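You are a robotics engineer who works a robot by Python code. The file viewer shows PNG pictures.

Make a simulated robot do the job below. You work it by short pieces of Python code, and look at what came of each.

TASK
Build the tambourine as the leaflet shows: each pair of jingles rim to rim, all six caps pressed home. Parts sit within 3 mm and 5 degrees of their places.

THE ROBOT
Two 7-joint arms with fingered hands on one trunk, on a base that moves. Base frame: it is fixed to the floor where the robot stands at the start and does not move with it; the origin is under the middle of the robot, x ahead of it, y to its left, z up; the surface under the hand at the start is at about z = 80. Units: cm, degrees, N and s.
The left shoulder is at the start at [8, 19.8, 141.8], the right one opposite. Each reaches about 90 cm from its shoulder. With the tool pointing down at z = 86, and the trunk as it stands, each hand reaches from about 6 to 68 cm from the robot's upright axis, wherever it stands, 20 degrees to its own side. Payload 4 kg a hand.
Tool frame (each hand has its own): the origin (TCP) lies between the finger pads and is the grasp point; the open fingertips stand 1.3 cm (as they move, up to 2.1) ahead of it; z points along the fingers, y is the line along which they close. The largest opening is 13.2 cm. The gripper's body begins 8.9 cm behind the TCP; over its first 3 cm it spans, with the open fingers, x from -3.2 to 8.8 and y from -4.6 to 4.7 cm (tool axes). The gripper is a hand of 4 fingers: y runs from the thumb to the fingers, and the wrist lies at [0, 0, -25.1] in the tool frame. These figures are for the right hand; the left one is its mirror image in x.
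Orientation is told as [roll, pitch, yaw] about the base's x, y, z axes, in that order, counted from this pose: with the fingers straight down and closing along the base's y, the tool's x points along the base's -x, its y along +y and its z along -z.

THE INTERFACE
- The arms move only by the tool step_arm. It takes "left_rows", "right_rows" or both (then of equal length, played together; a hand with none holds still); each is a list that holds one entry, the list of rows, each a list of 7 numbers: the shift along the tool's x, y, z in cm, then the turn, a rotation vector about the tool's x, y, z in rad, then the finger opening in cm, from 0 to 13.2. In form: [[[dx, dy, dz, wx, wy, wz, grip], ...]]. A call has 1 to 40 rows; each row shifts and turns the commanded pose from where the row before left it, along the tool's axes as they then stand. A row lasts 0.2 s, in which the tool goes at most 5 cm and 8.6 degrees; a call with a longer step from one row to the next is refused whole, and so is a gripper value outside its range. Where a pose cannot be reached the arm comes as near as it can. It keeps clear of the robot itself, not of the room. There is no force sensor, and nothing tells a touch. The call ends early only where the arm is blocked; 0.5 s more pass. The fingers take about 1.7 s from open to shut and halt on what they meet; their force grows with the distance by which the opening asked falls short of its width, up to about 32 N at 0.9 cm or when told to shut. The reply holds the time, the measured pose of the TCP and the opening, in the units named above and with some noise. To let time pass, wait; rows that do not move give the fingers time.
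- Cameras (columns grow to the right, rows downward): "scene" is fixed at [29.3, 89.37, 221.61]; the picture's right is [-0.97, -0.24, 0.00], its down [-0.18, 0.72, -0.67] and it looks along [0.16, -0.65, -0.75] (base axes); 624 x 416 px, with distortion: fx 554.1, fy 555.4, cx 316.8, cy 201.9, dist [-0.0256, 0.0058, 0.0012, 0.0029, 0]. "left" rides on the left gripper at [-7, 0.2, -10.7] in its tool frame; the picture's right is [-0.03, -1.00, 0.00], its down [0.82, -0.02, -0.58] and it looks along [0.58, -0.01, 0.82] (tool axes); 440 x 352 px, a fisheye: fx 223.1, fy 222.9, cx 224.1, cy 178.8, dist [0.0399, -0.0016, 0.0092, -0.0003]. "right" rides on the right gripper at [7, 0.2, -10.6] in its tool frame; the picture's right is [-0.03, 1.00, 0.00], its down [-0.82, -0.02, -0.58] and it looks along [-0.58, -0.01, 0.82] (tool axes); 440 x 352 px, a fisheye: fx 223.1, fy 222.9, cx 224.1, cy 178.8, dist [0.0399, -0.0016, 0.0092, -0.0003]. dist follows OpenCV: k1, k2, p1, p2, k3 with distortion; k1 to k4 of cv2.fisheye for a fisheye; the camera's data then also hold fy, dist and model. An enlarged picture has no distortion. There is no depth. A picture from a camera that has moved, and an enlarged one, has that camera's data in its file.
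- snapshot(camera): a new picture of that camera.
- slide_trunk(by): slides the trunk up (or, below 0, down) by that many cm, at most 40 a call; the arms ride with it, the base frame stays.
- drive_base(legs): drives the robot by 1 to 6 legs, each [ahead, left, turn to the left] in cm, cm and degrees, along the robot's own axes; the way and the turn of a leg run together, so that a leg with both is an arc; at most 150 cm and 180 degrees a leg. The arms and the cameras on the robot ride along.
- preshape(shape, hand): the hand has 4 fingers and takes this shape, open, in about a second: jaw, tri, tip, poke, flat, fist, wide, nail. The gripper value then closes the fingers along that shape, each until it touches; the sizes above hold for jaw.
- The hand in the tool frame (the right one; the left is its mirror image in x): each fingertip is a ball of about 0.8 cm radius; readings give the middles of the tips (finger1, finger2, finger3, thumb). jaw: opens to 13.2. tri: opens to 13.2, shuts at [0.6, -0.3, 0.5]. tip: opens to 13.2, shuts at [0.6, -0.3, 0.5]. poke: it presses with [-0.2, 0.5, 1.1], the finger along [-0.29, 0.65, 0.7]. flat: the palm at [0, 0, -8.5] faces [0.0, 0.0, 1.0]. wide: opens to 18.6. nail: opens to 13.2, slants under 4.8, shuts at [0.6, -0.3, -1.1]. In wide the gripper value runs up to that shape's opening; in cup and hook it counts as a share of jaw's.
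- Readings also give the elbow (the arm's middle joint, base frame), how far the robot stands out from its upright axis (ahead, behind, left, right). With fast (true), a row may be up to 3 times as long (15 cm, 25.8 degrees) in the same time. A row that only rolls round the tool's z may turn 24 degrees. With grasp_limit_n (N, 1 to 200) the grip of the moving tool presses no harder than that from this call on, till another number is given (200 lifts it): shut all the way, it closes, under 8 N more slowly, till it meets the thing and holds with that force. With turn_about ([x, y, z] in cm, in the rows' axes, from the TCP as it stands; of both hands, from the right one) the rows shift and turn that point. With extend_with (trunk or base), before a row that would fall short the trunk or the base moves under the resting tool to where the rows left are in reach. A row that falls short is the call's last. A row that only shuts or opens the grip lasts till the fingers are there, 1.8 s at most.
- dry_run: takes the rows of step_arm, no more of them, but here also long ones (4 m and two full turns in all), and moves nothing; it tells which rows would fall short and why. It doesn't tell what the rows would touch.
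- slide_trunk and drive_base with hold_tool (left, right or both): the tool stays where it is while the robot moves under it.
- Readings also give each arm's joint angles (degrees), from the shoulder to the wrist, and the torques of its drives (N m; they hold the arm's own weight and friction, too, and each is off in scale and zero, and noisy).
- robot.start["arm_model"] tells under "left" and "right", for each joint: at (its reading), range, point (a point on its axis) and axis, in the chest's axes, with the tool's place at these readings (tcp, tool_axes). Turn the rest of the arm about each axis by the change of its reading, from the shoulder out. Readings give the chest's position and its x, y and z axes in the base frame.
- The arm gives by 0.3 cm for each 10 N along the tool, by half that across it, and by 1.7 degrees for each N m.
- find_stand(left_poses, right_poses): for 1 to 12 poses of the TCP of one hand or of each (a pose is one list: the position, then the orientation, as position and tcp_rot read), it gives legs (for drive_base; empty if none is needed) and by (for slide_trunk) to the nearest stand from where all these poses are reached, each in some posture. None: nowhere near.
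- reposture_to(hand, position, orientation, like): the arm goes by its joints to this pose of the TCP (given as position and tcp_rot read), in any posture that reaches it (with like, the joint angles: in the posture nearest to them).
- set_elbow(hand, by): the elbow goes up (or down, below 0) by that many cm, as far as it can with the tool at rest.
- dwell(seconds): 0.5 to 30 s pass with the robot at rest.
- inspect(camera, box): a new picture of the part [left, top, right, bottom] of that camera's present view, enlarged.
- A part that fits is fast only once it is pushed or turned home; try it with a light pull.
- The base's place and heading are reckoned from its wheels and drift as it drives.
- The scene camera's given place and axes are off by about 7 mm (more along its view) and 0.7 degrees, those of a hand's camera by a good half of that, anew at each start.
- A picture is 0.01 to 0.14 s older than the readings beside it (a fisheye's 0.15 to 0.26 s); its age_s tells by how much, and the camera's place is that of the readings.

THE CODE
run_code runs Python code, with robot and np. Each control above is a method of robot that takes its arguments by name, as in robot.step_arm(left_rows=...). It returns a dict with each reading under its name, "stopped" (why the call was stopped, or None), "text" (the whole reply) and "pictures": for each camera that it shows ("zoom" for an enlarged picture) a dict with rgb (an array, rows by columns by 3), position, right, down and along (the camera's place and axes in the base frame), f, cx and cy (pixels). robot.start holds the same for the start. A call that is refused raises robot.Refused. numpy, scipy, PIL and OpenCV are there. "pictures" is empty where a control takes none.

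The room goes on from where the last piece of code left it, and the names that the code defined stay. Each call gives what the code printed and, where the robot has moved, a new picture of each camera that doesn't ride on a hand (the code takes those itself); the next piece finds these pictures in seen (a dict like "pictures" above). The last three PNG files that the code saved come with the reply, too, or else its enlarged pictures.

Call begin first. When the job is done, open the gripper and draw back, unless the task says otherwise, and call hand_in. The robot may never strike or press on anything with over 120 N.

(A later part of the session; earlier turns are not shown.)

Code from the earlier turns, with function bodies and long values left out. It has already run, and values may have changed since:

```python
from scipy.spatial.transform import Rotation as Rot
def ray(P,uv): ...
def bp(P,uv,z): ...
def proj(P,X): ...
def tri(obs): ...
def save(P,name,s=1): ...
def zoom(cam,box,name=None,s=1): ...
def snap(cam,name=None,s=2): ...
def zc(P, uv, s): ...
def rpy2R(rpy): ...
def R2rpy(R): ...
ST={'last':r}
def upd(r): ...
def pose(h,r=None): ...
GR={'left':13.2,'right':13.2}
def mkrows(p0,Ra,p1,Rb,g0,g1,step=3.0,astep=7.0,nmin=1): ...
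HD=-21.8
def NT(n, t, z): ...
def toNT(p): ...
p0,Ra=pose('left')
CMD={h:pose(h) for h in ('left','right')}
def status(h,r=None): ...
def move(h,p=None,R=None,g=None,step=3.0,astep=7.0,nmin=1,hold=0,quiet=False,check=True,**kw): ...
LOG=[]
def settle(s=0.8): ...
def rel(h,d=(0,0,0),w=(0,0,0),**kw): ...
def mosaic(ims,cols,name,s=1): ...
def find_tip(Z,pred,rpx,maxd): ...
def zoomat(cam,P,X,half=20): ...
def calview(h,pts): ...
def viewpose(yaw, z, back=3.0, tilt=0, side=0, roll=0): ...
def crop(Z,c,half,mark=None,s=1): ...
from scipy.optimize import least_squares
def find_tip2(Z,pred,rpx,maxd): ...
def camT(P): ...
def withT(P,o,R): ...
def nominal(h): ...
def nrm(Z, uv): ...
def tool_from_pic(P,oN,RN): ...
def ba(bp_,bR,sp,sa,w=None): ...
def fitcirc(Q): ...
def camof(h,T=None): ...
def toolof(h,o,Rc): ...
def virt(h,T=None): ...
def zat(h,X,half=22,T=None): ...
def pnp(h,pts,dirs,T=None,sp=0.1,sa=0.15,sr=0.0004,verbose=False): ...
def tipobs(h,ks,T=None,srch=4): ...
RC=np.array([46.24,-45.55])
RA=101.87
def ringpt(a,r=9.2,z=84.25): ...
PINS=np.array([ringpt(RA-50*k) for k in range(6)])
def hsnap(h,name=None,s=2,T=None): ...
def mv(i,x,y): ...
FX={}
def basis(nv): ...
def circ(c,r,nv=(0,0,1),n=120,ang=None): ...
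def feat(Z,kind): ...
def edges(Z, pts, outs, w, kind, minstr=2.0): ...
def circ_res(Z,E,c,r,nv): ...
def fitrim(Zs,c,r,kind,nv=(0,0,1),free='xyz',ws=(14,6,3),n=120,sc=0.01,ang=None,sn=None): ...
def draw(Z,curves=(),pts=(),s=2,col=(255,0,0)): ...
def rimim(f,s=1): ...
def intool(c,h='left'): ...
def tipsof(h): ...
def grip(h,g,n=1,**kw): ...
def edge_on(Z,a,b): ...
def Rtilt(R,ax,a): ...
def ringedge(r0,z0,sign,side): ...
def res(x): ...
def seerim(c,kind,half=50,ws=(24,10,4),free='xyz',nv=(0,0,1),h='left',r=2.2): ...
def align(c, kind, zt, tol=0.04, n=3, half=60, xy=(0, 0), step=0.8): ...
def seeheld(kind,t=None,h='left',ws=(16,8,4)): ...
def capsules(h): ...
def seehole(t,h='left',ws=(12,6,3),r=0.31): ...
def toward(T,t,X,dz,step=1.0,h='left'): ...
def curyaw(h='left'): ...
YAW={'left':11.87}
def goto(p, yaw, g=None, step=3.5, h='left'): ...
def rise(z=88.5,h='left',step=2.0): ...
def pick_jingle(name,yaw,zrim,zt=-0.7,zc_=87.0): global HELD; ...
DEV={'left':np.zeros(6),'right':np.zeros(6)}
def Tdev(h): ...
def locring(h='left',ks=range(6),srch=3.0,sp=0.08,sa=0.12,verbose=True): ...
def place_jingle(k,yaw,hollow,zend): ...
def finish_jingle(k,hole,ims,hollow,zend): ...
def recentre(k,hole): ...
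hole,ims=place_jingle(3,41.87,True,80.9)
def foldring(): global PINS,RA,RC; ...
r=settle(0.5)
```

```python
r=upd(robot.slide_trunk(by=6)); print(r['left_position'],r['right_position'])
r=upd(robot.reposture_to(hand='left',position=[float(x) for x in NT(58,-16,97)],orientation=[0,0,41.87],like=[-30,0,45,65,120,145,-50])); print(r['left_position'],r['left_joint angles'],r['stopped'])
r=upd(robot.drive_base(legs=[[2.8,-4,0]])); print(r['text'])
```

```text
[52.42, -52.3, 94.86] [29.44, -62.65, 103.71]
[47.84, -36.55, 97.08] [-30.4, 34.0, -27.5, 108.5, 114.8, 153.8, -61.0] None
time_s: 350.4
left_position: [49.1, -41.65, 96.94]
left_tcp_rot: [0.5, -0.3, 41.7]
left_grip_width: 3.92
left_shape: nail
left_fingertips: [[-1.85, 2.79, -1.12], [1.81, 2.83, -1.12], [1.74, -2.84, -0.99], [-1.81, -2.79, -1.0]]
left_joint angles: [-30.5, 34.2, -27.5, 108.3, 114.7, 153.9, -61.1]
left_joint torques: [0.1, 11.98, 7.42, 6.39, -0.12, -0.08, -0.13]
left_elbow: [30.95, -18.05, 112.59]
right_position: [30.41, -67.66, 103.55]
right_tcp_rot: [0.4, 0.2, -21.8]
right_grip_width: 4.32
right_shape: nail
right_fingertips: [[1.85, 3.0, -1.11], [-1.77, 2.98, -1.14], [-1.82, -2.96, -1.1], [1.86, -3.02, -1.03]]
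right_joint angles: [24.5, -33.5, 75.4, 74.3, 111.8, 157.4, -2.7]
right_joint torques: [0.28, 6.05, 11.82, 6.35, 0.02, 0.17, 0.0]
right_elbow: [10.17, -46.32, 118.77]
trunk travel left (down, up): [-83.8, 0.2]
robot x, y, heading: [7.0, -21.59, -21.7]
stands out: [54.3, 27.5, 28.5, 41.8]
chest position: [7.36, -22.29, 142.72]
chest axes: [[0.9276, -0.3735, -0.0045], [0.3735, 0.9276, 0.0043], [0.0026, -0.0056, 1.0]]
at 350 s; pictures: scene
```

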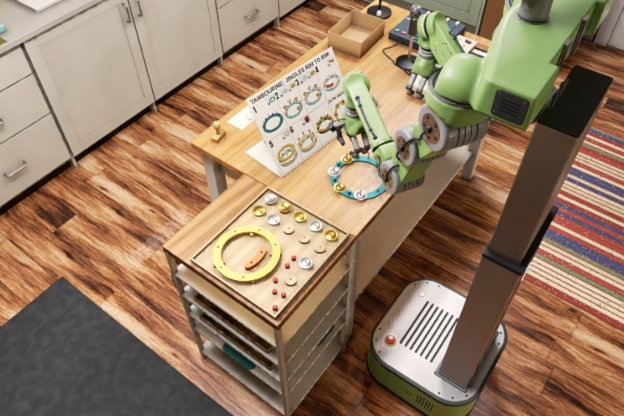

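```python
def resync(h):
    upd(robot.dwell(seconds=1.0)); CMD[h]=pose(h); DEV[h]=np.zeros(6)
def move(h,p=None,R=None,g=None,step=3.0,astep=7.0,nmin=1,hold=0,quiet=False,check=True,**kw):
    p0,Ra=CMD[h]
    p=p0 if p is None else np.array(p,float)
    if R is None: R=Ra
    elif np.ndim(R)==0: R=rpy2R([0,0,R])
    elif np.ndim(R)==1: R=rpy2R(R)
    g=GR[h] if g is None else g
    rows=mkrows(p0,Ra,p,R,GR[h],g,step,astep,nmin)+[[0,0,0,0,0,0,float(g)]]*hold
    if check and (np.linalg.norm(p-p0)>1 or np.linalg.norm(Rot.from_matrix(Ra.T@R).as_rotvec())>0.1):
        d=robot.dry_run(**{h+'_rows':[rows[:40]]})
        if 'every row is in reach' not in d['text']: raise RuntimeError(d['text'])
    for i in range(0,len(rows),40):
        r=upd(robot.step_arm(**{h+'_rows':[rows[i:i+40]]},**kw))
        if r['stopped'] or 'out of reach' in r['text']:
            print('STOPPED',r['text']); CMD[h]=pose(h); GR[h]=g; raise RuntimeError('stopped')
    CMD[h]=(p,R); GR[h]=g
    if np.linalg.norm(pose(h)[0]-p)>0.8: print('WARNING: off command by',pose(h)[0]-p)
    if not quiet: status(h)
    return r
resync('left'); resync('right'); YAW['left']=41.7
move('left',NT(60,-10,101),41.87); YAW['left']=41.87
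r=upd(robot.slide_trunk(by=-9)); print(r['left_position'],r['left_joint angles'],r['right_position'],r['chest position'])
r=upd(robot.reposture_to(hand='left',position=[float(x) for x in NT(61,-8,93)],orientation=[0,0,41.87],like=[-15,-5,50,68,118,148,-70])); print(r['left_position'],r['left_joint angles'],r['stopped'],r['chest position'])
```

```text
STOPPED time_s: 356.1
left_position: [51.43, -34.47, 99.38]
left_tcp_rot: [-3.3, -0.4, 41.8]
left_grip_width: 3.92
left_shape: nail
left_fingertips: [[-1.85, 2.79, -1.12], [1.81, 2.83, -1.12], [1.74, -2.84, -0.99], [-1.81, -2.79, -1.0]]
left_joint angles: [-22.0, 27.7, -27.6, 121.6, 104.4, 165.1, -79.9]
left_joint torques: [0.1, 10.91, 7.36, 6.11, -0.04, -0.14, -0.11]
left_elbow: [29.96, -14.09, 111.75]
right_position: [30.39, -67.21, 103.62]
right_tcp_rot: [0.1, 0.2, -21.9]
right_grip_width: 4.32
right_shape: nail
right_fingertips: [[1.85, 3.0, -1.11], [-1.77, 2.98, -1.14], [-1.82, -2.96, -1.1], [1.86, -3.02, -1.03]]
right_joint angles: [24.5, -32.9, 73.6, 75.2, 112.6, 156.5, -1.9]
right_joint torques: [-0.09, 7.02, 11.17, 5.94, -0.06, 0.03, 0.04]
right_elbow: [10.2, -46.16, 119.18]
left joints allow a turn about the tool's z of: [0.0, 0.0]
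trunk travel left (down, up): [-84.2, -0.2]
robot x, y, heading: [6.99, -21.56, -21.7]
stands out: [53.5, 27.5, 28.5, 41.4]
chest position: [7.09, -21.62, 143.27]
chest axes: [[0.9277, -0.3733, -0.0016], [0.3733, 0.9277, 0.0005], [0.0013, -0.0011, 1.0]]
stopped in row 4 (left hand): the arm was blocked; the commanded pose is now the measured one
Traceback (most recent call last):
  File "code61", line 24, in <module>
    move('left',NT(60,-10,101),41.87); YAW['left']=41.87
    ~~~~^^^^^^^^^^^^^^^^^^^^^^^^^^^^^
  File "code61", line 18, in move
    print('STOPPED',r['text']); CMD[h]=pose(h); GR[h]=g; raise RuntimeError('stopped')
                                                         ^^^^^^^^^^^^^^^^^^^^^^^^^^^^^
RuntimeError: stopped
at 356 s; pictures: scene
```

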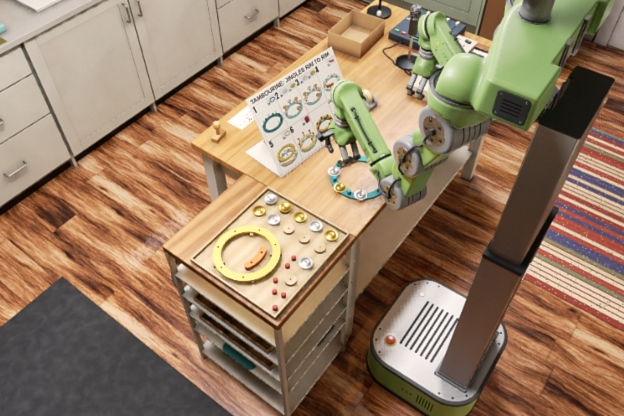

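```python
AM=robot.start['arm_model']
def fk(h,q,r=None):
    r=r or ST['last']; m=AM[h]; T=np.eye(4)
    for i in range(7):
        a=np.array(m['axis'][i]); a=a/np.linalg.norm(a); p=np.array(m['point'][i]); Rr=Rot.from_rotvec(a*np.radians(q[i]-m['at'][i])).as_matrix()
        M=np.eye(4); M[:3,:3]=Rr; M[:3,3]=p-Rr@p; T=T@M
    p=T[:3,:3]@m['tcp']+T[:3,3]; R=T[:3,:3]@np.array(m['tool_axes']).T
    C=np.array(r['chest axes']).T
    return np.array(r['chest position'])+C@p,C@R
def ik(h,p,R,q0,w=0.01):
    q0=np.array(q0,float); rg=np.array(AM[h]['range'])
    def res(q):
        a,b=fk(h,q); return np.r_[a-p,Rot.from_matrix(b@R.T).as_rotvec()*30,(q-q0)*w*0.1]
    s=least_squares(res,np.clip(q0,rg[:,0]+3,rg[:,1]-3),bounds=(rg[:,0]+2,rg[:,1]-2)); return s.x,np.linalg.norm(s.fun[:6])
print(fk('left',ST['last']['left_joint angles'])[0],pose('left')[0])
tgt=NT(62,-12,97); q,e=ik('left',tgt,rpy2R([0,0,41.87]),[-15,-5,50,68,118,148,-70]); print(q,e)
r=upd(robot.reposture_to(hand='left',position=[float(x) for x in tgt],orientation=[0,0,41.87],like=[float(x) for x in q])); print(r['left_position'],r['left_joint angles'],r['stopped'],r['chest position'])
```

```text
[ 51.186 -34.356  99.489] [ 51.43 -34.47  99.38]
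[-20.161  -3.938  42.2    70.824 125.821 140.298 -60.224] 9.589829521706023e-05
[53.02, -34.43, 97.63] [-20.4, 30.5, -27.6, 113.7, 109.9, 159.2, -76.1] None [7.11, -21.65, 143.27]
at 359 s; pictures: scene
```

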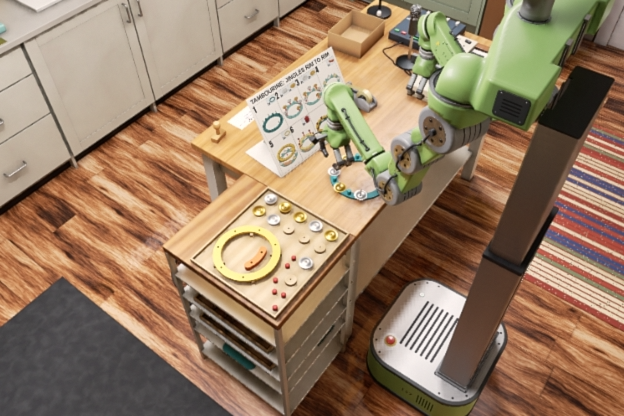

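```python
print(r['text'])
try:
    r=upd(robot.set_elbow(hand='left',by=6)); print(r['text'])
except robot.Refused as e: print('refused',e)
```

```text
time_s: 359.4
left_position: [53.02, -34.43, 97.63]
left_tcp_rot: [0.1, -0.2, 41.6]
left_grip_width: 3.92
left_shape: nail
left_fingertips: [[-1.85, 2.79, -1.12], [1.81, 2.83, -1.12], [1.74, -2.84, -0.99], [-1.81, -2.79, -1.0]]
left_joint angles: [-20.4, 30.5, -27.6, 113.7, 109.9, 159.2, -76.1]
left_joint torques: [0.46, 12.31, 7.59, 7.19, -0.02, -0.15, -0.09]
left_elbow: [31.35, -14.73, 112.3]
right_position: [30.4, -67.23, 103.62]
right_tcp_rot: [0.1, 0.2, -21.9]
right_grip_width: 4.32
right_shape: nail
right_fingertips: [[1.85, 3.0, -1.11], [-1.77, 2.98, -1.14], [-1.82, -2.96, -1.1], [1.86, -3.02, -1.03]]
right_joint angles: [24.5, -32.9, 73.7, 75.2, 112.6, 156.6, -1.9]
right_joint torques: [-0.11, 6.14, 11.76, 6.16, -0.1, 0.09, 0.0]
right_elbow: [10.2, -46.16, 119.18]
trunk travel left (down, up): [-84.2, -0.3]
robot x, y, heading: [6.99, -21.56, -21.7]
stands out: [55.3, 27.5, 28.4, 41.4]
chest position: [7.11, -21.65, 143.27]
chest axes: [[0.9277, -0.3733, -0.0018], [0.3733, 0.9277, 0.0007], [0.0014, -0.0014, 1.0]]
time_s: 361.9
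left_position: [52.94, -34.3, 97.83]
left_tcp_rot: [0.1, -0.2, 41.6]
left_grip_width: 3.92
left_shape: nail
left_fingertips: [[-1.85, 2.79, -1.12], [1.81, 2.83, -1.12], [1.74, -2.84, -0.99], [-1.81, -2.79, -1.0]]
left_joint angles: [-20.3, 30.6, -27.6, 114.1, 108.8, 160.4, -77.2]
left_joint torques: [0.28, 12.12, 7.62, 6.62, -0.06, -0.05, -0.15]
left_elbow: [31.41, -14.87, 112.21]
right_position: [30.41, -67.33, 104.11]
right_tcp_rot: [0.1, 0.2, -21.9]
right_grip_width: 4.32
right_shape: nail
right_fingertips: [[1.85, 3.0, -1.11], [-1.77, 2.98, -1.14], [-1.82, -2.96, -1.1], [1.86, -3.02, -1.03]]
right_joint angles: [24.4, -33.0, 74.3, 74.8, 112.2, 156.9, -2.2]
right_joint torques: [-0.07, 6.35, 11.36, 6.13, -0.04, 0.04, 0.03]
right_elbow: [10.31, -46.1, 119.32]
trunk travel left (down, up): [-84.2, -0.3]
robot x, y, heading: [6.99, -21.56, -21.7]
stands out: [55.3, 27.5, 28.4, 41.4]
chest position: [7.11, -21.65, 143.27]
chest axes: [[0.9277, -0.3733, -0.0018], [0.3733, 0.9277, 0.0007], [0.0015, -0.0013, 1.0]]
at 362 s; pictures: scene
```

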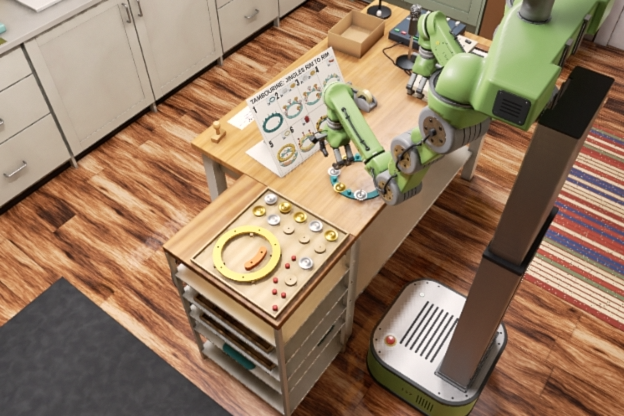

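```python
q=[-15,-35,85,69,110,158,-85]; p,R=fk('left',q); print(toNT(p),R2rpy(R))
tgt=NT(52,-5,104); q,e=ik('left',tgt,rpy2R([0,0,41.87]),q); print(q,e)
try:
    r=upd(robot.reposture_to(hand='left',position=[float(x) for x in tgt],orientation=[0,0,41.87],like=[float(x) for x in q])); print(r['text'])
except robot.Refused as e: print('refused',e)
```

```text
[ 56.535  -6.133 108.012] [-2.142 -1.758 37.449]
[-14.218 -41.953  77.066  80.659 113.121 155.899 -78.873] 0.00011432632859608131
time_s: 365.4
left_position: [48.91, -27.51, 97.63]
left_tcp_rot: [-2.8, -0.7, 41.7]
left_grip_width: 3.92
left_shape: nail
left_fingertips: [[-1.85, 2.79, -1.12], [1.81, 2.83, -1.12], [1.74, -2.84, -0.99], [-1.81, -2.79, -1.0]]
left_joint angles: [-16.5, 16.4, -27.5, 132.4, 104.4, 165.1, -85.4]
left_joint torques: [0.09, 8.48, 5.82, 6.27, -0.03, -0.11, -0.13]
left_elbow: [25.67, -9.22, 109.96]
right_position: [30.43, -67.34, 104.0]
right_tcp_rot: [0.1, 0.2, -21.9]
right_grip_width: 4.32
right_shape: nail
right_fingertips: [[1.85, 3.0, -1.11], [-1.77, 2.98, -1.14], [-1.82, -2.96, -1.1], [1.86, -3.02, -1.03]]
right_joint angles: [24.5, -33.1, 74.5, 74.7, 112.2, 157.0, -2.3]
right_joint torques: [-0.11, 6.55, 11.46, 6.09, -0.02, -0.01, 0.01]
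right_elbow: [10.31, -46.1, 119.32]
trunk travel left (down, up): [-84.2, -0.3]
robot x, y, heading: [6.99, -21.56, -21.7]
stands out: [48.7, 27.5, 28.1, 41.4]
chest position: [7.06, -21.6, 143.27]
chest axes: [[0.9277, -0.3733, -0.0014], [0.3733, 0.9277, 0.0005], [0.0011, -0.001, 1.0]]
at 365 s; pictures: scene
```

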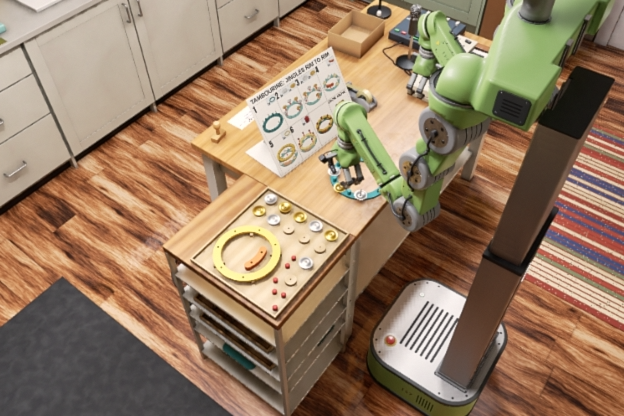

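```python
resync('left')
move('left',NT(62,-5,95),41.87,step=2)
for by in (-2,-4):
    try:
        r=upd(robot.set_elbow(hand='left',by=by)); print(by,r['left_position'],r['left_joint angles'],r['left_elbow'],r['chest position'],r['text'].splitlines()[-1])
    except robot.Refused as e: print('refused',e)
```

```text
STOPPED time_s: 368.1
left_position: [48.87, -27.53, 97.65]
left_tcp_rot: [-2.9, -0.8, 41.7]
left_grip_width: 3.92
left_shape: nail
left_fingertips: [[-1.85, 2.79, -1.12], [1.81, 2.83, -1.12], [1.74, -2.84, -0.99], [-1.81, -2.79, -1.0]]
left_joint angles: [-16.5, 16.4, -27.5, 132.5, 104.4, 165.1, -85.4]
left_joint torques: [0.5, 8.74, 5.78, 6.2, -0.03, -0.08, -0.14]
left_elbow: [25.61, -9.16, 109.89]
right_position: [30.44, -67.34, 103.99]
right_tcp_rot: [0.1, 0.2, -21.9]
right_grip_width: 4.32
right_shape: nail
right_fingertips: [[1.85, 3.0, -1.11], [-1.77, 2.98, -1.14], [-1.82, -2.96, -1.1], [1.86, -3.02, -1.03]]
right_joint angles: [24.5, -33.1, 74.5, 74.7, 112.2, 157.0, -2.3]
right_joint torques: [0.1, 6.35, 11.42, 6.09, -0.01, 0.0, 0.03]
right_elbow: [10.31, -46.1, 119.32]
left joints allow a turn about the tool's z of: [0.0, 0.0]
trunk travel left (down, up): [-84.2, -0.2]
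robot x, y, heading: [6.99, -21.56, -21.7]
stands out: [48.6, 27.5, 28.1, 41.4]
chest position: [7.07, -21.61, 143.27]
chest axes: [[0.9277, -0.3733, -0.0015], [0.3733, 0.9277, 0.0005], [0.0012, -0.001, 1.0]]
stopped in row 4 (left hand): the arm was blocked; the commanded pose is now the measured one
Traceback (most recent call last):
  File "code65", line 3, in <module>
    move('left',NT(62,-5,95),41.87,step=2)
    ~~~~^^^^^^^^^^^^^^^^^^^^^^^^^^^^^^^^^^
  File "code61", line 18, in move
    print('STOPPED',r['text']); CMD[h]=pose(h); GR[h]=g; raise RuntimeError('stopped')
                                                         ^^^^^^^^^^^^^^^^^^^^^^^^^^^^^
RuntimeError: stopped
at 368 s; pictures: scene
```

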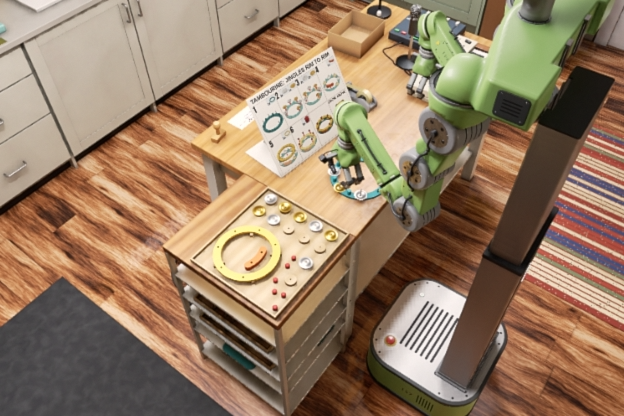

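```python
resync('left')
move('left',NT(56,-7,96),41.87,step=1.0,astep=1)
move('left',NT(62,-5,95),41.87,step=2)
for by in (-2,-4):
    try:
        r=upd(robot.set_elbow(hand='left',by=by)); print(by,r['left_position'],r['left_joint angles'],r['left_elbow'],r['chest position'],r['text'].splitlines()[-1])
    except robot.Refused as e: print('refused',e)
```

```text
left pos [ 49.42 -27.61  96.28] NT [56.164 -7.086 96.28 ] rpy [0.2, 0.1, 41.5] grip 3.92 err [ 0.12  -0.142  0.28 ] [ 0.083  0.208 -0.37 ] j [-15.9, 18.1, -27.4, 127.4, 105.4, 164.5, -85.3] stopped None t 370.7
left pos [ 55.7  -27.96  95.11] NT [62.118 -5.058 95.11 ] rpy [0.3, 0.1, 41.7] grip 3.92 err [ 0.088 -0.098  0.11 ] [ 0.157  0.274 -0.17 ] j [-10.6, 24.1, -23.0, 112.8, 117.2, 151.3, -78.7] stopped None t 372.0
-2 [55.54, -27.88, 95.09] [-10.7, 23.9, -23.0, 113.0, 117.3, 151.2, -78.5] [30.71, -12.01, 111.13] [7.06, -21.77, 143.16] chest axes: [[0.9277, -0.3733, -0.0016], [0.3733, 0.9277, 0.0005], [0.0013, -0.001, 1.0]]
-4 [55.55, -27.88, 95.08] [-10.7, 23.9, -23.0, 113.0, 117.2, 151.2, -78.5] [30.85, -12.0, 111.24] [7.08, -21.78, 143.16] chest axes: [[0.9277, -0.3733, -0.0018], [0.3733, 0.9277, 0.0005], [0.0015, -0.0011, 1.0]]
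at 373 s; pictures: scene
```

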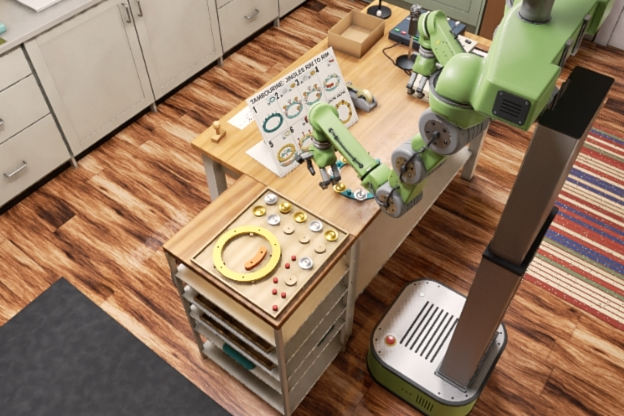

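```python
move('left',NT(70,-3,92),41.87,step=1.0)
move('left',NT(70,-3,92),80,astep=2)
move('left',NT(70,-3,92),41.87,astep=2)
print(ST['last']['chest position'])
```

```text
left pos [ 63.74 -29.1   92.01] NT [70.    -3.104 92.01 ] rpy [0.1, 0.1, 41.6] grip 3.92 err [-0.039 -0.096  0.01 ] [ 0.008  0.141 -0.27 ] j [-6.7, 34.9, -20.9, 90.4, 132.0, 131.6, -67.8] stopped None t 375.7
left pos [ 63.73 -29.15  92.14] NT [70.009 -3.154 92.14 ] rpy [0.0, 0.1, 80.1] grip 3.92 err [-0.049 -0.146  0.14 ] [-0.098  0.017  0.1  ] j [-6.6, 33.4, -18.2, 89.4, 131.8, 131.9, -29.8] stopped None t 380.1
left pos [ 63.9  -29.08  91.95] NT [70.141 -3.025 91.95 ] rpy [-0.1, 0.1, 41.8] grip 3.92 err [ 0.121 -0.076 -0.05 ] [-0.141  0.008 -0.07 ] j [-6.6, 33.3, -17.7, 88.8, 132.3, 131.4, -67.5] stopped None t 384.6
[7.27, -21.7, 142.39]
at 385 s; pictures: scene
```

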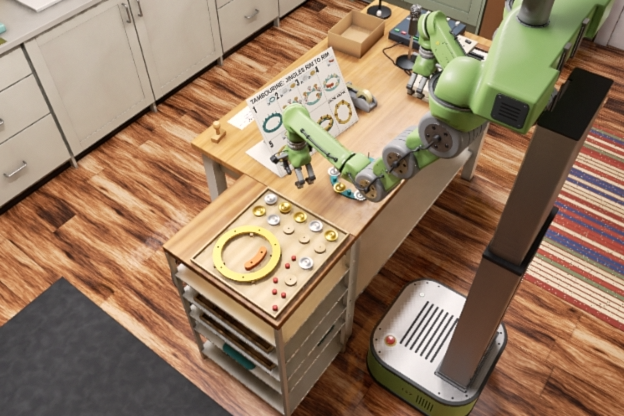

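```python
tgt=NT(70,-3,96); q,e=ik('left',tgt,rpy2R([0,0,41.87]),[-6,0,55,45,130,135,-65]); print(q,e)
r=upd(robot.reposture_to(hand='left',position=[float(x) for x in tgt],orientation=[0,0,41.87],like=[float(x) for x in q])); print(r['left_position'],r['left_joint angles'],r['left_elbow'],r['chest position'],r['text'].splitlines()[-1])
```

```text
[ -6.637   4.206  50.503  46.288 135.561 125.945 -64.005] 5.0363796336773215e-05
[63.74, -29.08, 95.97] [-6.6, 33.4, -16.2, 93.3, 124.0, 142.9, -75.7] [37.42, -14.58, 113.91] [7.3, -21.65, 142.81] chest axes: [[0.9277, -0.3733, -0.0021], [0.3733, 0.9277, 0.0004], [0.0018, -0.0012, 1.0]]
at 387 s; pictures: scene
```

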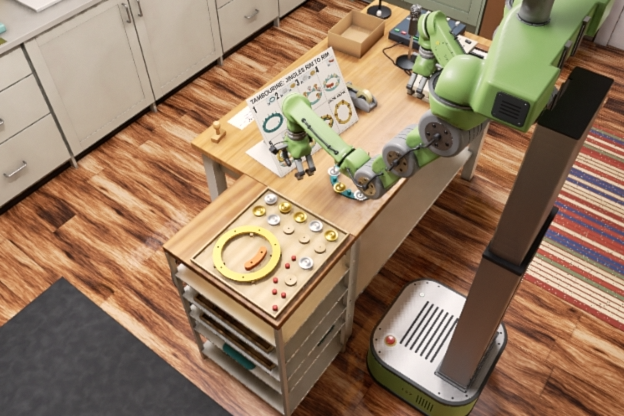

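```python
resync('left')
move('left',NT(70,6,93),step=2)
move('left',NT(78,6,91),step=0.6,hold=8)
print(ST['last']['chest position'])
move('left',NT(62,6,91),step=3)
print(ST['last']['chest position'])
```

```text
left pos [ 67.05 -20.56  93.12] NT [69.87   6.054 93.12 ] rpy [-0.2, 0.4, 41.8] grip 3.92 err [-0.101  0.099  0.12 ] [-0.341  0.231 -0.1  ] j [4.5, 32.1, -15.7, 90.8, 128.9, 136.5, -82.1] stopped None t 389.5
left pos [ 74.43 -23.62  91.02] NT [77.859  5.982 91.02 ] rpy [-0.1, 0.2, 41.8] grip 3.92 err [-0.138  0.036  0.02 ] [-0.133  0.149 -0.1  ] j [3.8, 48.7, -16.8, 62.1, 142.1, 114.9, -68.0] stopped None t 394.0
[7.35, -21.67, 141.29]
left pos [ 59.89 -17.71  91.12] NT [62.163  6.015 91.12 ] rpy [-0.3, -0.1, 41.9] grip 3.92 err [ 0.157 -0.047  0.12 ] [-0.082 -0.208 -0.   ] j [5.2, 16.2, -11.0, 105.8, 123.6, 143.4, -87.9] stopped None t 395.7
[7.12, -21.71, 141.26]
at 396 s; pictures: scene
```

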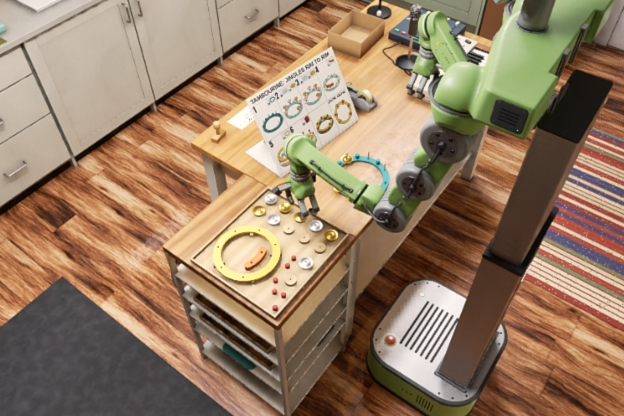

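```python
move('left',NT(56,6,88),step=3)
for by in (3,4):
    r=upd(robot.set_elbow(hand='left',by=by)); print(by,r['left_position'],r['left_joint angles'],r['left_elbow'],r['chest position'])
```

```text
left pos [ 54.01 -15.29  88.16] NT [55.805  6.056 88.16 ] rpy [-0.2, 0.0, 41.9] grip 3.92 err [-0.16   0.125  0.16 ] [-0.074 -0.067  0.   ] j [6.3, 5.0, -11.4, 114.0, 128.2, 137.3, -84.4] stopped None t 396.7
3 [54.24, -15.46, 88.02] [6.4, 12.7, -27.6, 118.2, 133.3, 129.7, -79.3] [24.59, -6.92, 109.83] [7.31, -21.68, 143.28]
4 [54.12, -15.27, 88.34] [6.4, 12.8, -27.5, 118.5, 132.8, 130.6, -79.9] [24.59, -6.92, 109.83] [7.26, -21.65, 143.27]
at 400 s; pictures: scene
```

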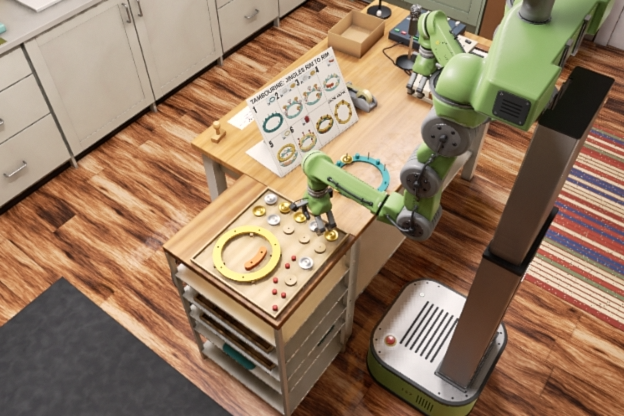

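```python
resync('left')
move('left',NT(66,8,91),step=1.5)
move('left',NT(78,8,91),step=0.6,hold=5)
n=78
while ST['last']['left_joint angles'][3]>33 and n<88:
    n+=1.5 if ST['last']['left_joint angles'][3]>48 else 0.6
    try: move('left',NT(n,8,91),step=0.3,hold=8,quiet=True)
    except RuntimeError as e: print(str(e)[:200]); break
    print(n,ST['last']['left_joint angles'],ST['last']['chest position'])
move('left',NT(64,8,91),step=3)
```

```text
left pos [ 64.36 -17.43  90.77] NT [66.203  7.949 90.77 ] rpy [0.1, 0.2, 42.0] grip 3.92 err [ 0.169 -0.123 -0.23 ] [-0.067  0.074  0.   ] j [7.2, 29.3, -24.2, 100.2, 131.0, 133.2, -82.5] stopped None t 403.5
left pos [ 75.41 -21.96  90.71] NT [78.145  7.888 90.71 ] rpy [0.0, 0.1, 42.0] grip 3.92 err [ 0.093 -0.158 -0.29 ] [-0.074 -0.067  0.   ] j [5.6, 51.9, -20.9, 60.7, 143.8, 111.6, -68.2] stopped None t 408.6
79.5 [5.5, 55.8, -20.5, 53.0, 146.2, 106.9, -65.7] [7.36, -21.68, 141.78]
81.0 [5.3, 61.7, -19.4, 40.0, 149.9, 98.8, -61.8] [7.37, -21.69, 141.78]
81.6 [5.3, 64.4, -18.4, 33.2, 151.7, 94.7, -60.0] [7.37, -21.69, 141.78]
82.19999999999999 [5.2, 67.6, -14.1, 19.7, 154.9, 86.6, -56.7] [7.3, -21.68, 142.06]
Traceback (most recent call last):
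  File "code71", line 11, in <module>
    move('left',NT(64,8,91),step=3)
    ~~~~^^^^^^^^^^^^^^^^^^^^^^^^^^^
  File "code61", line 14, in move
    if 'every row is in reach' not in d['text']: raise RuntimeError(d['text'])
                                                 ^^^^^^^^^^^^^^^^^^^^^^^^^^^^^
RuntimeError: left hand would fall short: row 1, 2, 3, 4, 5, 6, 7 (row 1: joint 3, 4 at its end (1 is at the shoulder); short by 0.4 cm and 0.0 degrees; another posture of the arm reaches the last pose; with extend_with the robot looks for a place from which the rows are in reach)
left fingertips at the last pose, as now bent (base frame): [[61.8, -13.4, 91.8], [59.1, -15.8, 91.8], [62.8, -20.0, 91.7], [65.5, -17.6, 91.7]]
at 419 s; pictures: scene
```

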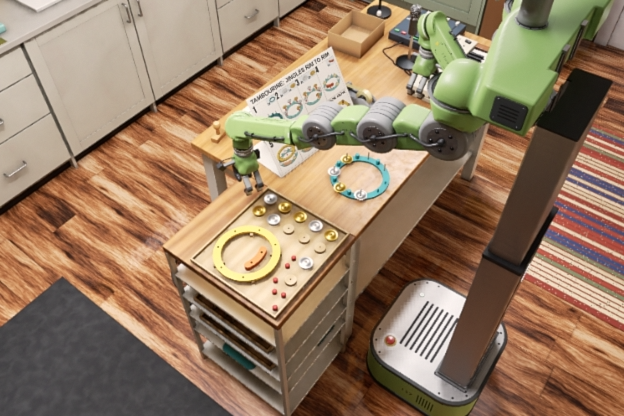

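```python
for dn,st in ((0.2,0.1),(0.5,0.1),(1.0,0.2)):
    n-=dn
    move('left',NT(n,8,91),step=st,quiet=True,check=False); print(n,ST['last']['left_joint angles'],ST['last']['chest position'])
    if ST['last']['left_joint angles'][3]<17: break
```

```text
81.99999999999999 [5.2, 65.0, -12.4, 23.1, 153.6, 90.0, -58.0] [7.32, -21.69, 141.6]
81.49999999999999 [5.2, 60.1, -11.1, 30.7, 151.4, 95.4, -60.2] [7.39, -21.67, 141.86]
80.49999999999999 [5.4, 53.3, -8.6, 40.2, 148.3, 102.3, -63.5] [7.37, -21.65, 141.85]
at 423 s; pictures: scene
```

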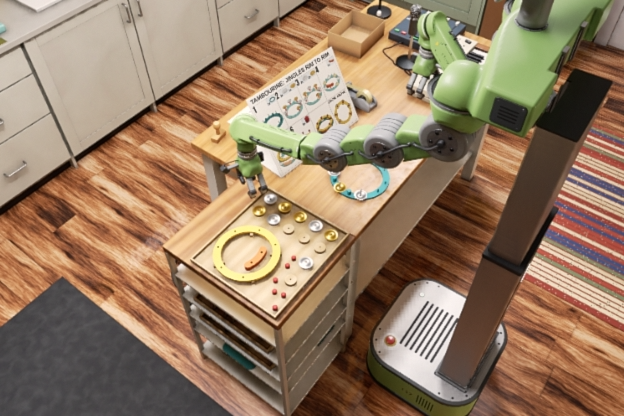

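```python
move('left',NT(76,8,91),step=1); move('left',NT(64,8,91),step=3)
if ST['last']['left_joint angles'][2]>0:
    r=upd(robot.set_elbow(hand='left',by=3)); print(r['left_position'],r['left_joint angles'],r['left_elbow'],r['chest position'])
```

```text
left pos [ 73.6  -21.22  90.79] NT [76.19   7.896 90.79 ] rpy [0.0, 0.1, 42.0] grip 3.92 err [ 0.137 -0.167 -0.21 ] [-0.074 -0.067  0.   ] j [5.9, 37.6, -2.1, 61.3, 139.7, 119.3, -72.6] stopped None t 425.3
left pos [ 62.23 -16.62  90.96] NT [63.925  7.902 90.96 ] rpy [0.0, 0.1, 42.0] grip 3.92 err [-0.107 -0.063 -0.04 ] [-0.074 -0.067  0.   ] j [7.4, 9.5, 9.2, 90.4, 126.2, 140.0, -87.5] stopped None t 426.7
[62.13, -16.73, 90.91] [7.5, 8.5, 9.9, 87.0, 130.9, 133.4, -82.9] [32.74, -8.9, 111.45] [7.15, -21.62, 142.89]
at 428 s; pictures: scene
```

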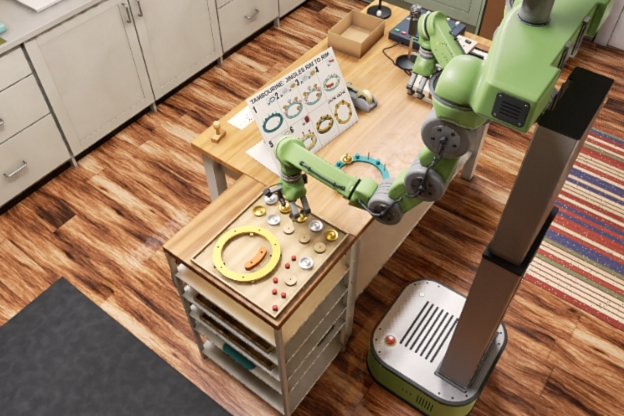

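```python
r=upd(robot.slide_trunk(by=-5,hold_tool='left')); print(r['left_position'],r['left_joint angles'],r['left_elbow'],r['chest position'],r['right_position'],r['text'].splitlines()[-1])
resync('left')
move('left',NT(56,8,91),step=1.0,hold=6); print(ST['last']['chest position'])
move('left',NT(64,8,91),step=2.0)
r=upd(robot.slide_trunk(by=-5,hold_tool='left')); print(r['left_position'],r['left_joint angles'],r['left_elbow'],r['chest position'],r['right_position'],r['text'].splitlines()[-1])
```

```text
[62.28, -16.76, 91.08] [7.5, 8.7, 13.1, 91.7, 118.5, 149.9, -95.3] [33.63, -9.22, 107.56] [7.16, -21.64, 138.08] [30.4, -67.27, 98.87] chest axes: [[0.9277, -0.3733, -0.0019], [0.3733, 0.9277, 0.0002], [0.0017, -0.0008, 1.0]]
left pos [ 54.91 -13.48  91.02] NT [55.961  8.071 91.02 ] rpy [0.0, 0.1, 42.0] grip 3.92 err [-0.009  0.08   0.02 ] [-0.074 -0.067  0.   ] j [9.7, -8.3, 20.7, 103.8, 112.4, 156.9, -103.5] stopped None t 433.3
[7.11, -21.62, 138.1]
left pos [ 62.45 -16.52  90.83] NT [64.091  8.077 90.83 ] rpy [0.1, 0.1, 42.0] grip 3.92 err [ 0.113  0.037 -0.17 ] [0. 0. 0.] j [7.8, 8.3, 14.4, 90.6, 118.9, 149.3, -95.1] stopped None t 434.7
[62.4, -16.48, 90.87] [7.8, 8.0, 18.2, 91.8, 106.5, 163.4, -107.7] [34.49, -9.3, 104.91] [7.2, -21.68, 135.27] [30.31, -67.22, 94.52] chest axes: [[0.9277, -0.3733, -0.0018], [0.3733, 0.9277, 0.0001], [0.0016, -0.0008, 1.0]]
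at 437 s; pictures: scene
```

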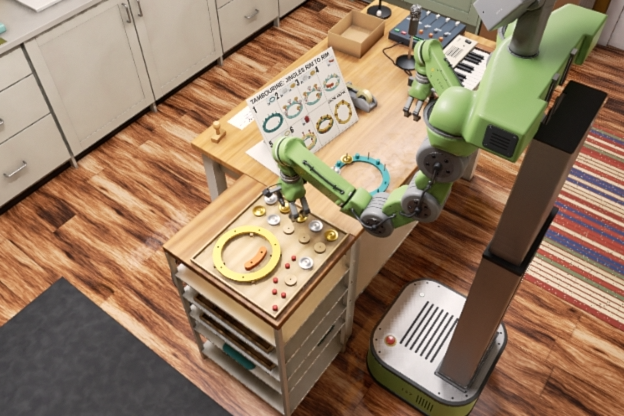

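```python
resync('left')
move('left',NT(65,8,90),HD+90,astep=3,hold=4); YAW['left']=HD+90; print(ST['last']['chest position'])
move('left',NT(59,8,90),step=0.4,hold=4); print(ST['last']['chest position'])
move('left',NT(54,8,90),step=0.4,hold=4); print(ST['last']['chest position'])
move('left',NT(66,8,90),step=2); print(ST['last']['chest position'])
```

```text
left pos [ 63.21 -16.82  90.05] NT [64.908  8.084 90.05 ] rpy [-0.1, 0.2, 68.0] grip 3.92 err [-0.054  0.112  0.05 ] [-0.223 -0.018 -0.2  ] j [7.6, 13.0, 9.5, 93.8, 112.8, 156.6, -75.0] stopped None t 440.6
[7.24, -21.65, 135.56]
left pos [ 57.72 -14.77  90.05] NT [59.05   7.928 90.05 ] rpy [-0.1, 0.2, 68.0] grip 3.92 err [ 0.019 -0.086  0.05 ] [-0.223 -0.018 -0.2  ] j [8.8, -2.0, 18.3, 99.4, 114.1, 155.0, -74.8] stopped None t 444.5
[7.26, -21.57, 137.33]
left pos [ 53.12 -12.73  90.18] NT [54.021  8.096 90.18 ] rpy [-0.1, 0.2, 68.0] grip 3.92 err [0.055 0.081 0.18 ] [-0.223 -0.018 -0.2  ] j [10.3, -12.1, 21.9, 106.6, 111.9, 157.5, -78.6] stopped None t 448.0
[7.22, -21.56, 137.33]
left pos [ 64.19 -17.5   90.06] NT [66.072  7.82  90.06 ] rpy [0.0, 0.2, 68.0] grip 3.92 err [-0.001 -0.193  0.06 ] [-0.186  0.075 -0.2  ] j [7.2, 12.5, 12.6, 87.0, 121.4, 146.4, -66.0] stopped None t 449.9
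[7.3, -21.67, 137.21]
at 450 s; pictures: scene
```

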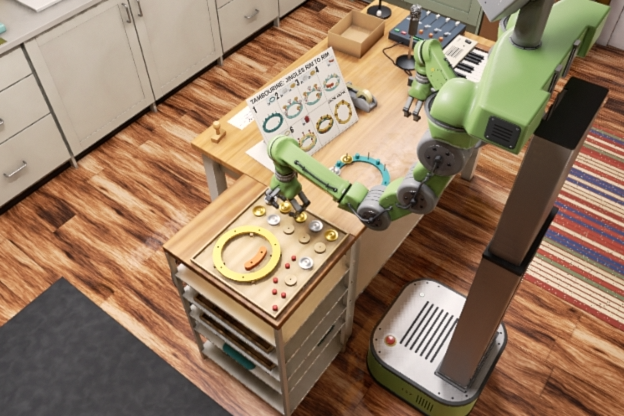

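```python
def recalib_cmd(h,n=8):
    # align my commanded pose with the mean of the latest readings
    L=[l[h] for l in LOG[-n:]]; dp=np.mean([l[2]-l[0] for l in L],0); dr=np.mean([Rot.from_matrix(l[3]@l[1].T).as_rotvec() for l in L],0)
    CMD[h]=(CMD[h][0]+dp,Rot.from_rotvec(dr).as_matrix()@CMD[h][1]); print('  recal',dp,np.degrees(dr))
goto(NT(66,-10,90),HD+90); settle(0.6)
for p in (NT(63,-18,91),NT(61,-22,91),NT(60,-24,91),NT(60,-24,90)):
    goto(p,HD+90); settle(0.6)
recalib_cmd('left',5); move('left',NT(60,-24,90),HD+90,g=8); settle(0.8)
DEV['left']=np.zeros(6)
P=hsnap('left'); save(draw(P,[PINS,circ(np.r_[RC,80.6],10.5)],s=2.5),'a.png')
T,ims,n=locring(srch=7,sp=0.4,sa=0.6)
```

```text
recal [-0.005 -0.104  0.108] [-0.074 -0.078 -0.1  ]
left pos [ 46.57 -44.61  89.99] NT [ 59.89  -23.916  89.99 ] rpy [-0.1, 0.0, 68.1] grip 5.98 err [-0.07   0.119 -0.01 ] [-0.037 -0.093 -0.1  ] j [-35.3, 19.7, 6.0, 88.9, 116.2, 152.2, -28.5] stopped None t 459.5
  loc [1, 3, 5] res [0.1 0.2 0.1] dev [ 0.094 -0.073  0.071] [-0.201 -0.105 -0.197]
at 460 s; pictures: scene, a.png
```

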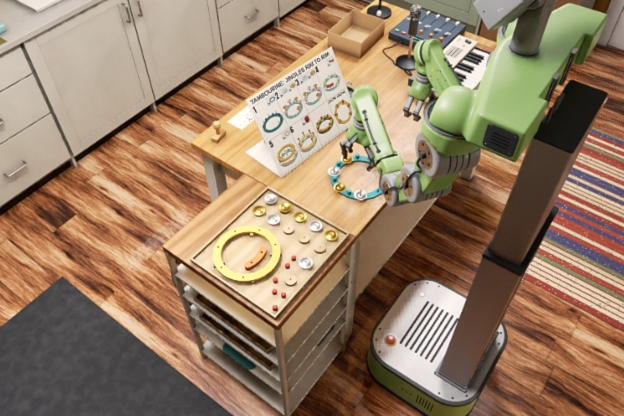

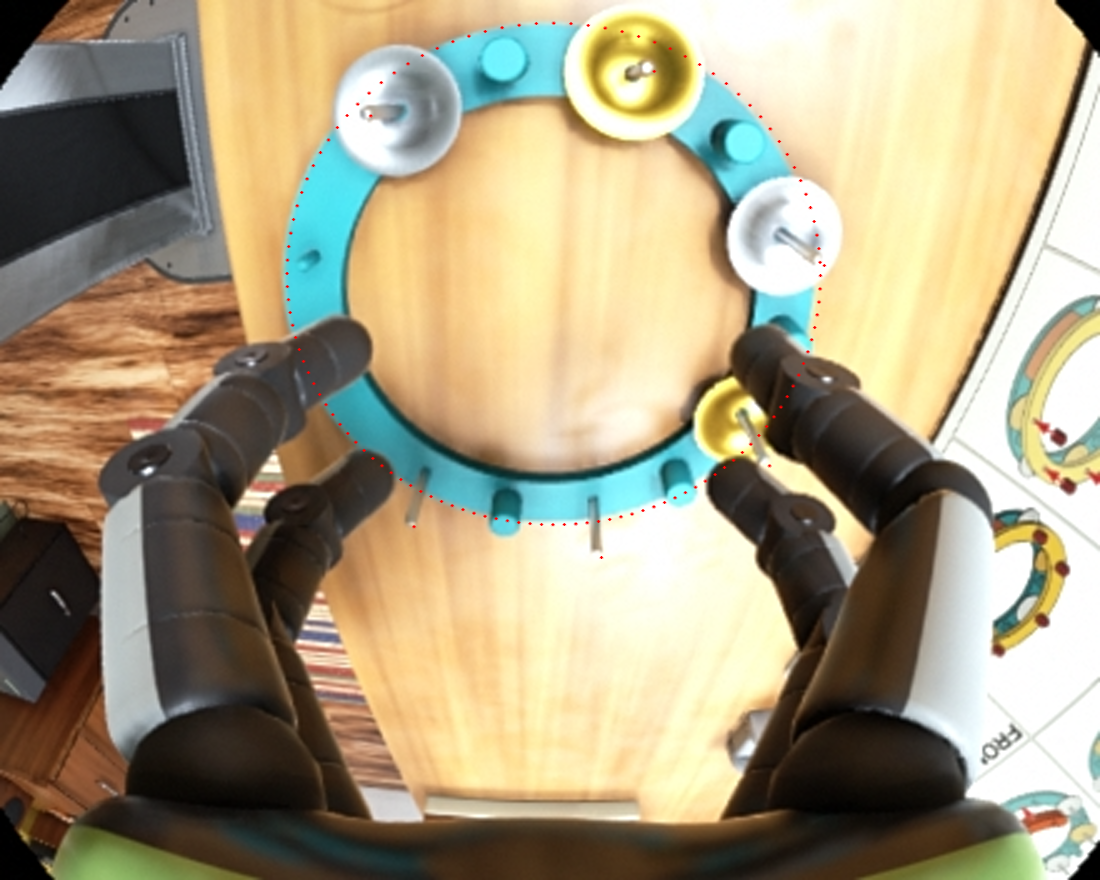

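```python
def foldring():
    global RC,RA,PINS
    p,R=CMD['left']; x=DEV['left']; a=-x[5]; Rz=np.array([[np.cos(a),-np.sin(a)],[np.sin(a),np.cos(a)]])
    RC=p[:2]+Rz@(RC-p[:2]-x[:2]); RA+=np.degrees(a); PINS=np.array([ringpt(RA-50*k) for k in range(6)])
    DEV['left']=np.r_[0,0,x[2],x[3],x[4],0]; print('  ring now',RC,RA)
foldring()
goto(NT(66,-8,90),HD+30,g=4.0)
f=pick_jingle('Sh1',HD,82.15); status('left'); print(ST['last']['chest position'])
```

```text
ring now [ 46.149 -45.479] 102.06709511453512
  first [ 73.19  -26.757  82.202] 0.9666666666666667
  align [-0.137 -0.066  0.406] 1.0
  align [-0.035 -0.031 -0.703] 0.97
  closed [ 1.91  1.94 -1.86 -1.91] 2.33
   [-0.029 -0.048 -0.561] [ 0.007 -0.009  1.   ] 0.6416666666666667
  lifted [-0.025 -0.054 -0.508] [-0.005 -0.003 -1.   ] 0.6166666666666667 [ 1.91  1.85 -1.86 -1.91]
left pos [ 73.23 -26.86  82.59] NT [77.96   2.528 82.59 ] rpy [-0.1, 0.0, -21.7] grip 2.23 err [-0.062  0.009 -0.206] [-0.093  0.037  0.1  ] j [0.1, 40.3, 1.1, 47.4, 145.7, 107.6, -124.4] stopped None t 472.9
[7.42, -21.72, 135.13]
at 473 s; pictures: scene, a.png
```

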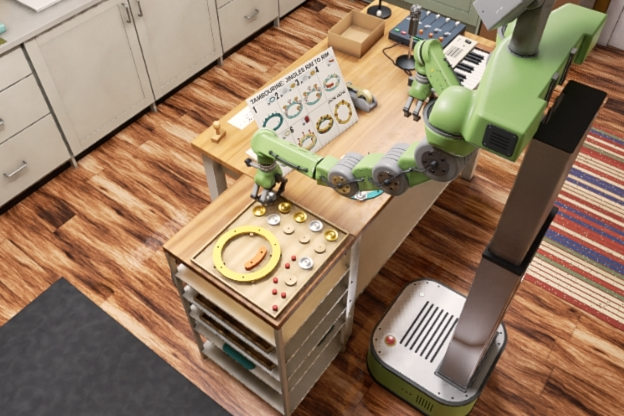

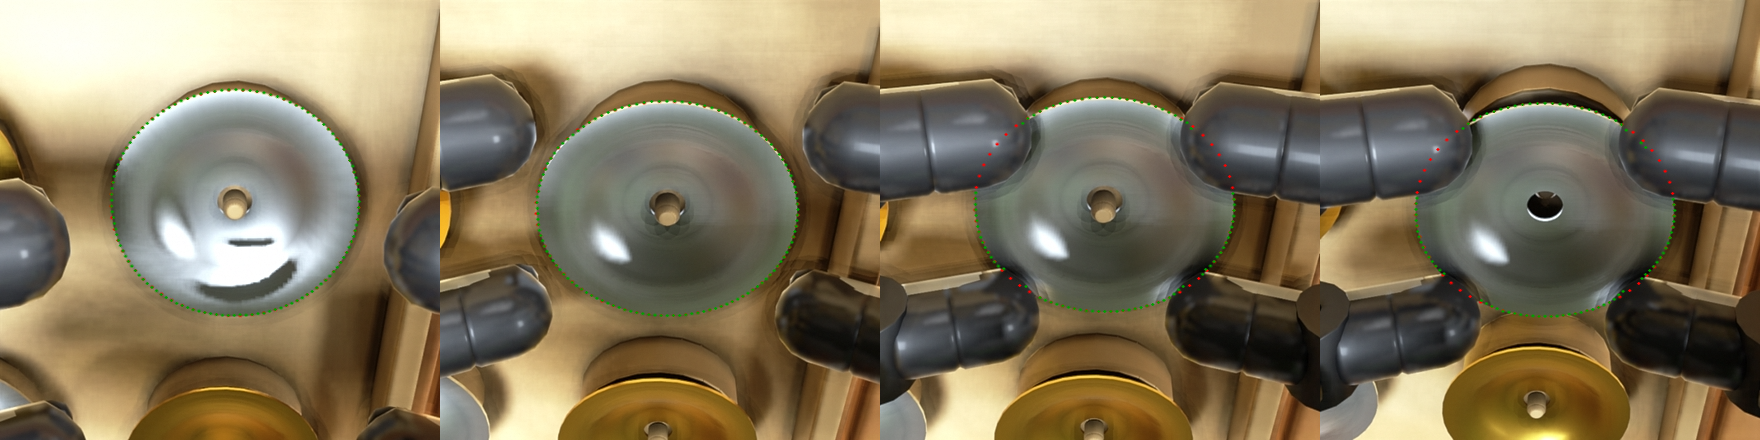

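```python
rise(89.5,step=1.5); goto(NT(67,-2,90),HD)
hole,ims=place_jingle(4,RA-200+90,True,80.9); mosaic(ims,2,'a.png'); status('left')
```

```text
hole [-0.043 -0.06  -0.06 ] 0.9666666666666667
  loc [0, 1, 2, 3, 4] res [0.3 0.9 0.9 0.8 1.5] dev [ 0.027 -0.154  0.129] [0.106 0.133 0.217]
  loc [0, 2, 3, 5] res [0.5 0.4 0.4 0.8] dev [-0.108 -0.122 -0.04 ] [0.045 0.143 0.338]
  pin-hole [ 0.114 -0.025 -1.131] [-0.064 -0.064 -0.06 ]
  loc [0, 2, 3, 5] res [0.3 0.1 0.1 0.4] dev [-0.02  -0.114  0.014] [0.019 0.18  0.292]
  pin-hole [-0.093 -0.008 -0.354] [-0.069 -0.063 -0.06 ]
  loc [0, 2, 3, 5] res [0.4 0.1 0.1 0.3] dev [-0.01  -0.066  0.072] [0.025 0.161 0.291]
  pin-hole [-0.01  -0.048 -0.358]
  in [0.019 0.    0.   ] 0.8
left pos [ 44.8  -54.36  83.88] NT [ 61.901 -33.619  83.88 ] rpy [-0.2, 0.0, -7.8] grip 2.23 err [-0.029  0.093  0.062] [-0.198  0.027  0.133] j [-42.6, 34.5, 2.3, 58.8, 140.6, 117.4, -72.8] stopped None t 485.7
at 486 s; pictures: scene, a.png
```

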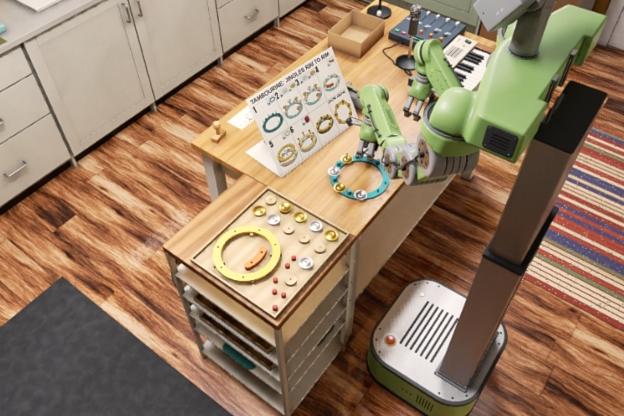

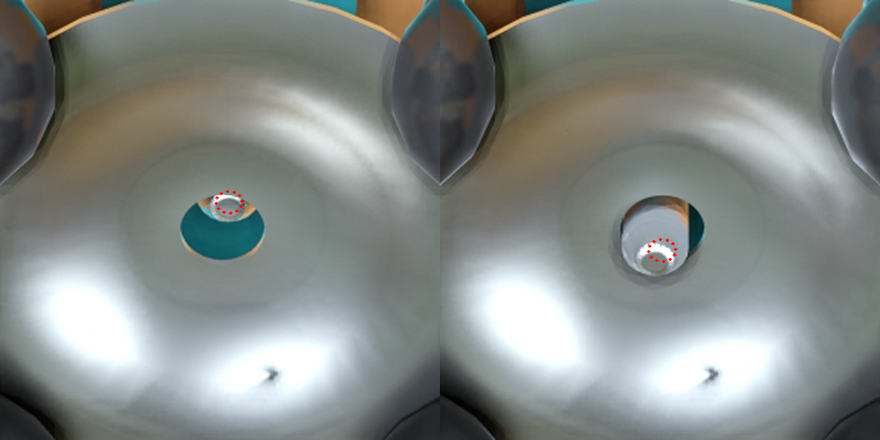

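```python
recentre(4,hole)
finish_jingle(4,hole,ims,True,80.9)
rise(89.5); goto(NT(66,-5,89.5),HD)
FX['Gh1'][:2]+=[0.2,-0.25]
f=pick_jingle('Gh1',HD,82.15); status('left')
```

```text
loc [0, 2, 3, 5] res [0.3 0.5 1.2 0.7] dev [ 0.046 -0.124  0.085] [0.007 0.188 0.305]
  recentre [-0.056  0.057  0.287]
  placed [-0.06   0.042  0.806] tilt 0.2 1.0
  first [ 67.465 -24.425  82.028] 0.9416666666666667
  align [ 0.061 -0.135  0.407] 0.88
  align [-0.086  0.072 -0.66 ] 0.92
  align [-0.014  0.044 -0.645] 0.88
  closed [ 2.03  2.01 -2.04 -2.15] 2.61
   [-0.004 -0.    -0.746] [-0.002  0.002  1.   ] 0.675
  lifted [ 0.006 -0.009 -0.532] [-0.001 -0.019 -1.   ] 0.575 [ 1.87  1.94 -1.78 -1.87]
left pos [ 67.46 -24.53  82.59] NT [71.737  2.527 82.59 ] rpy [0.1, 0.0, -22.1] grip 2.19 err [-0.005 -0.038  0.009] [ 0.093 -0.037 -0.3  ] j [0.1, 19.5, 15.6, 62.6, 138.7, 120.6, -131.5] stopped None t 505.2
at 505 s; pictures: scene, b.png, a.png
```

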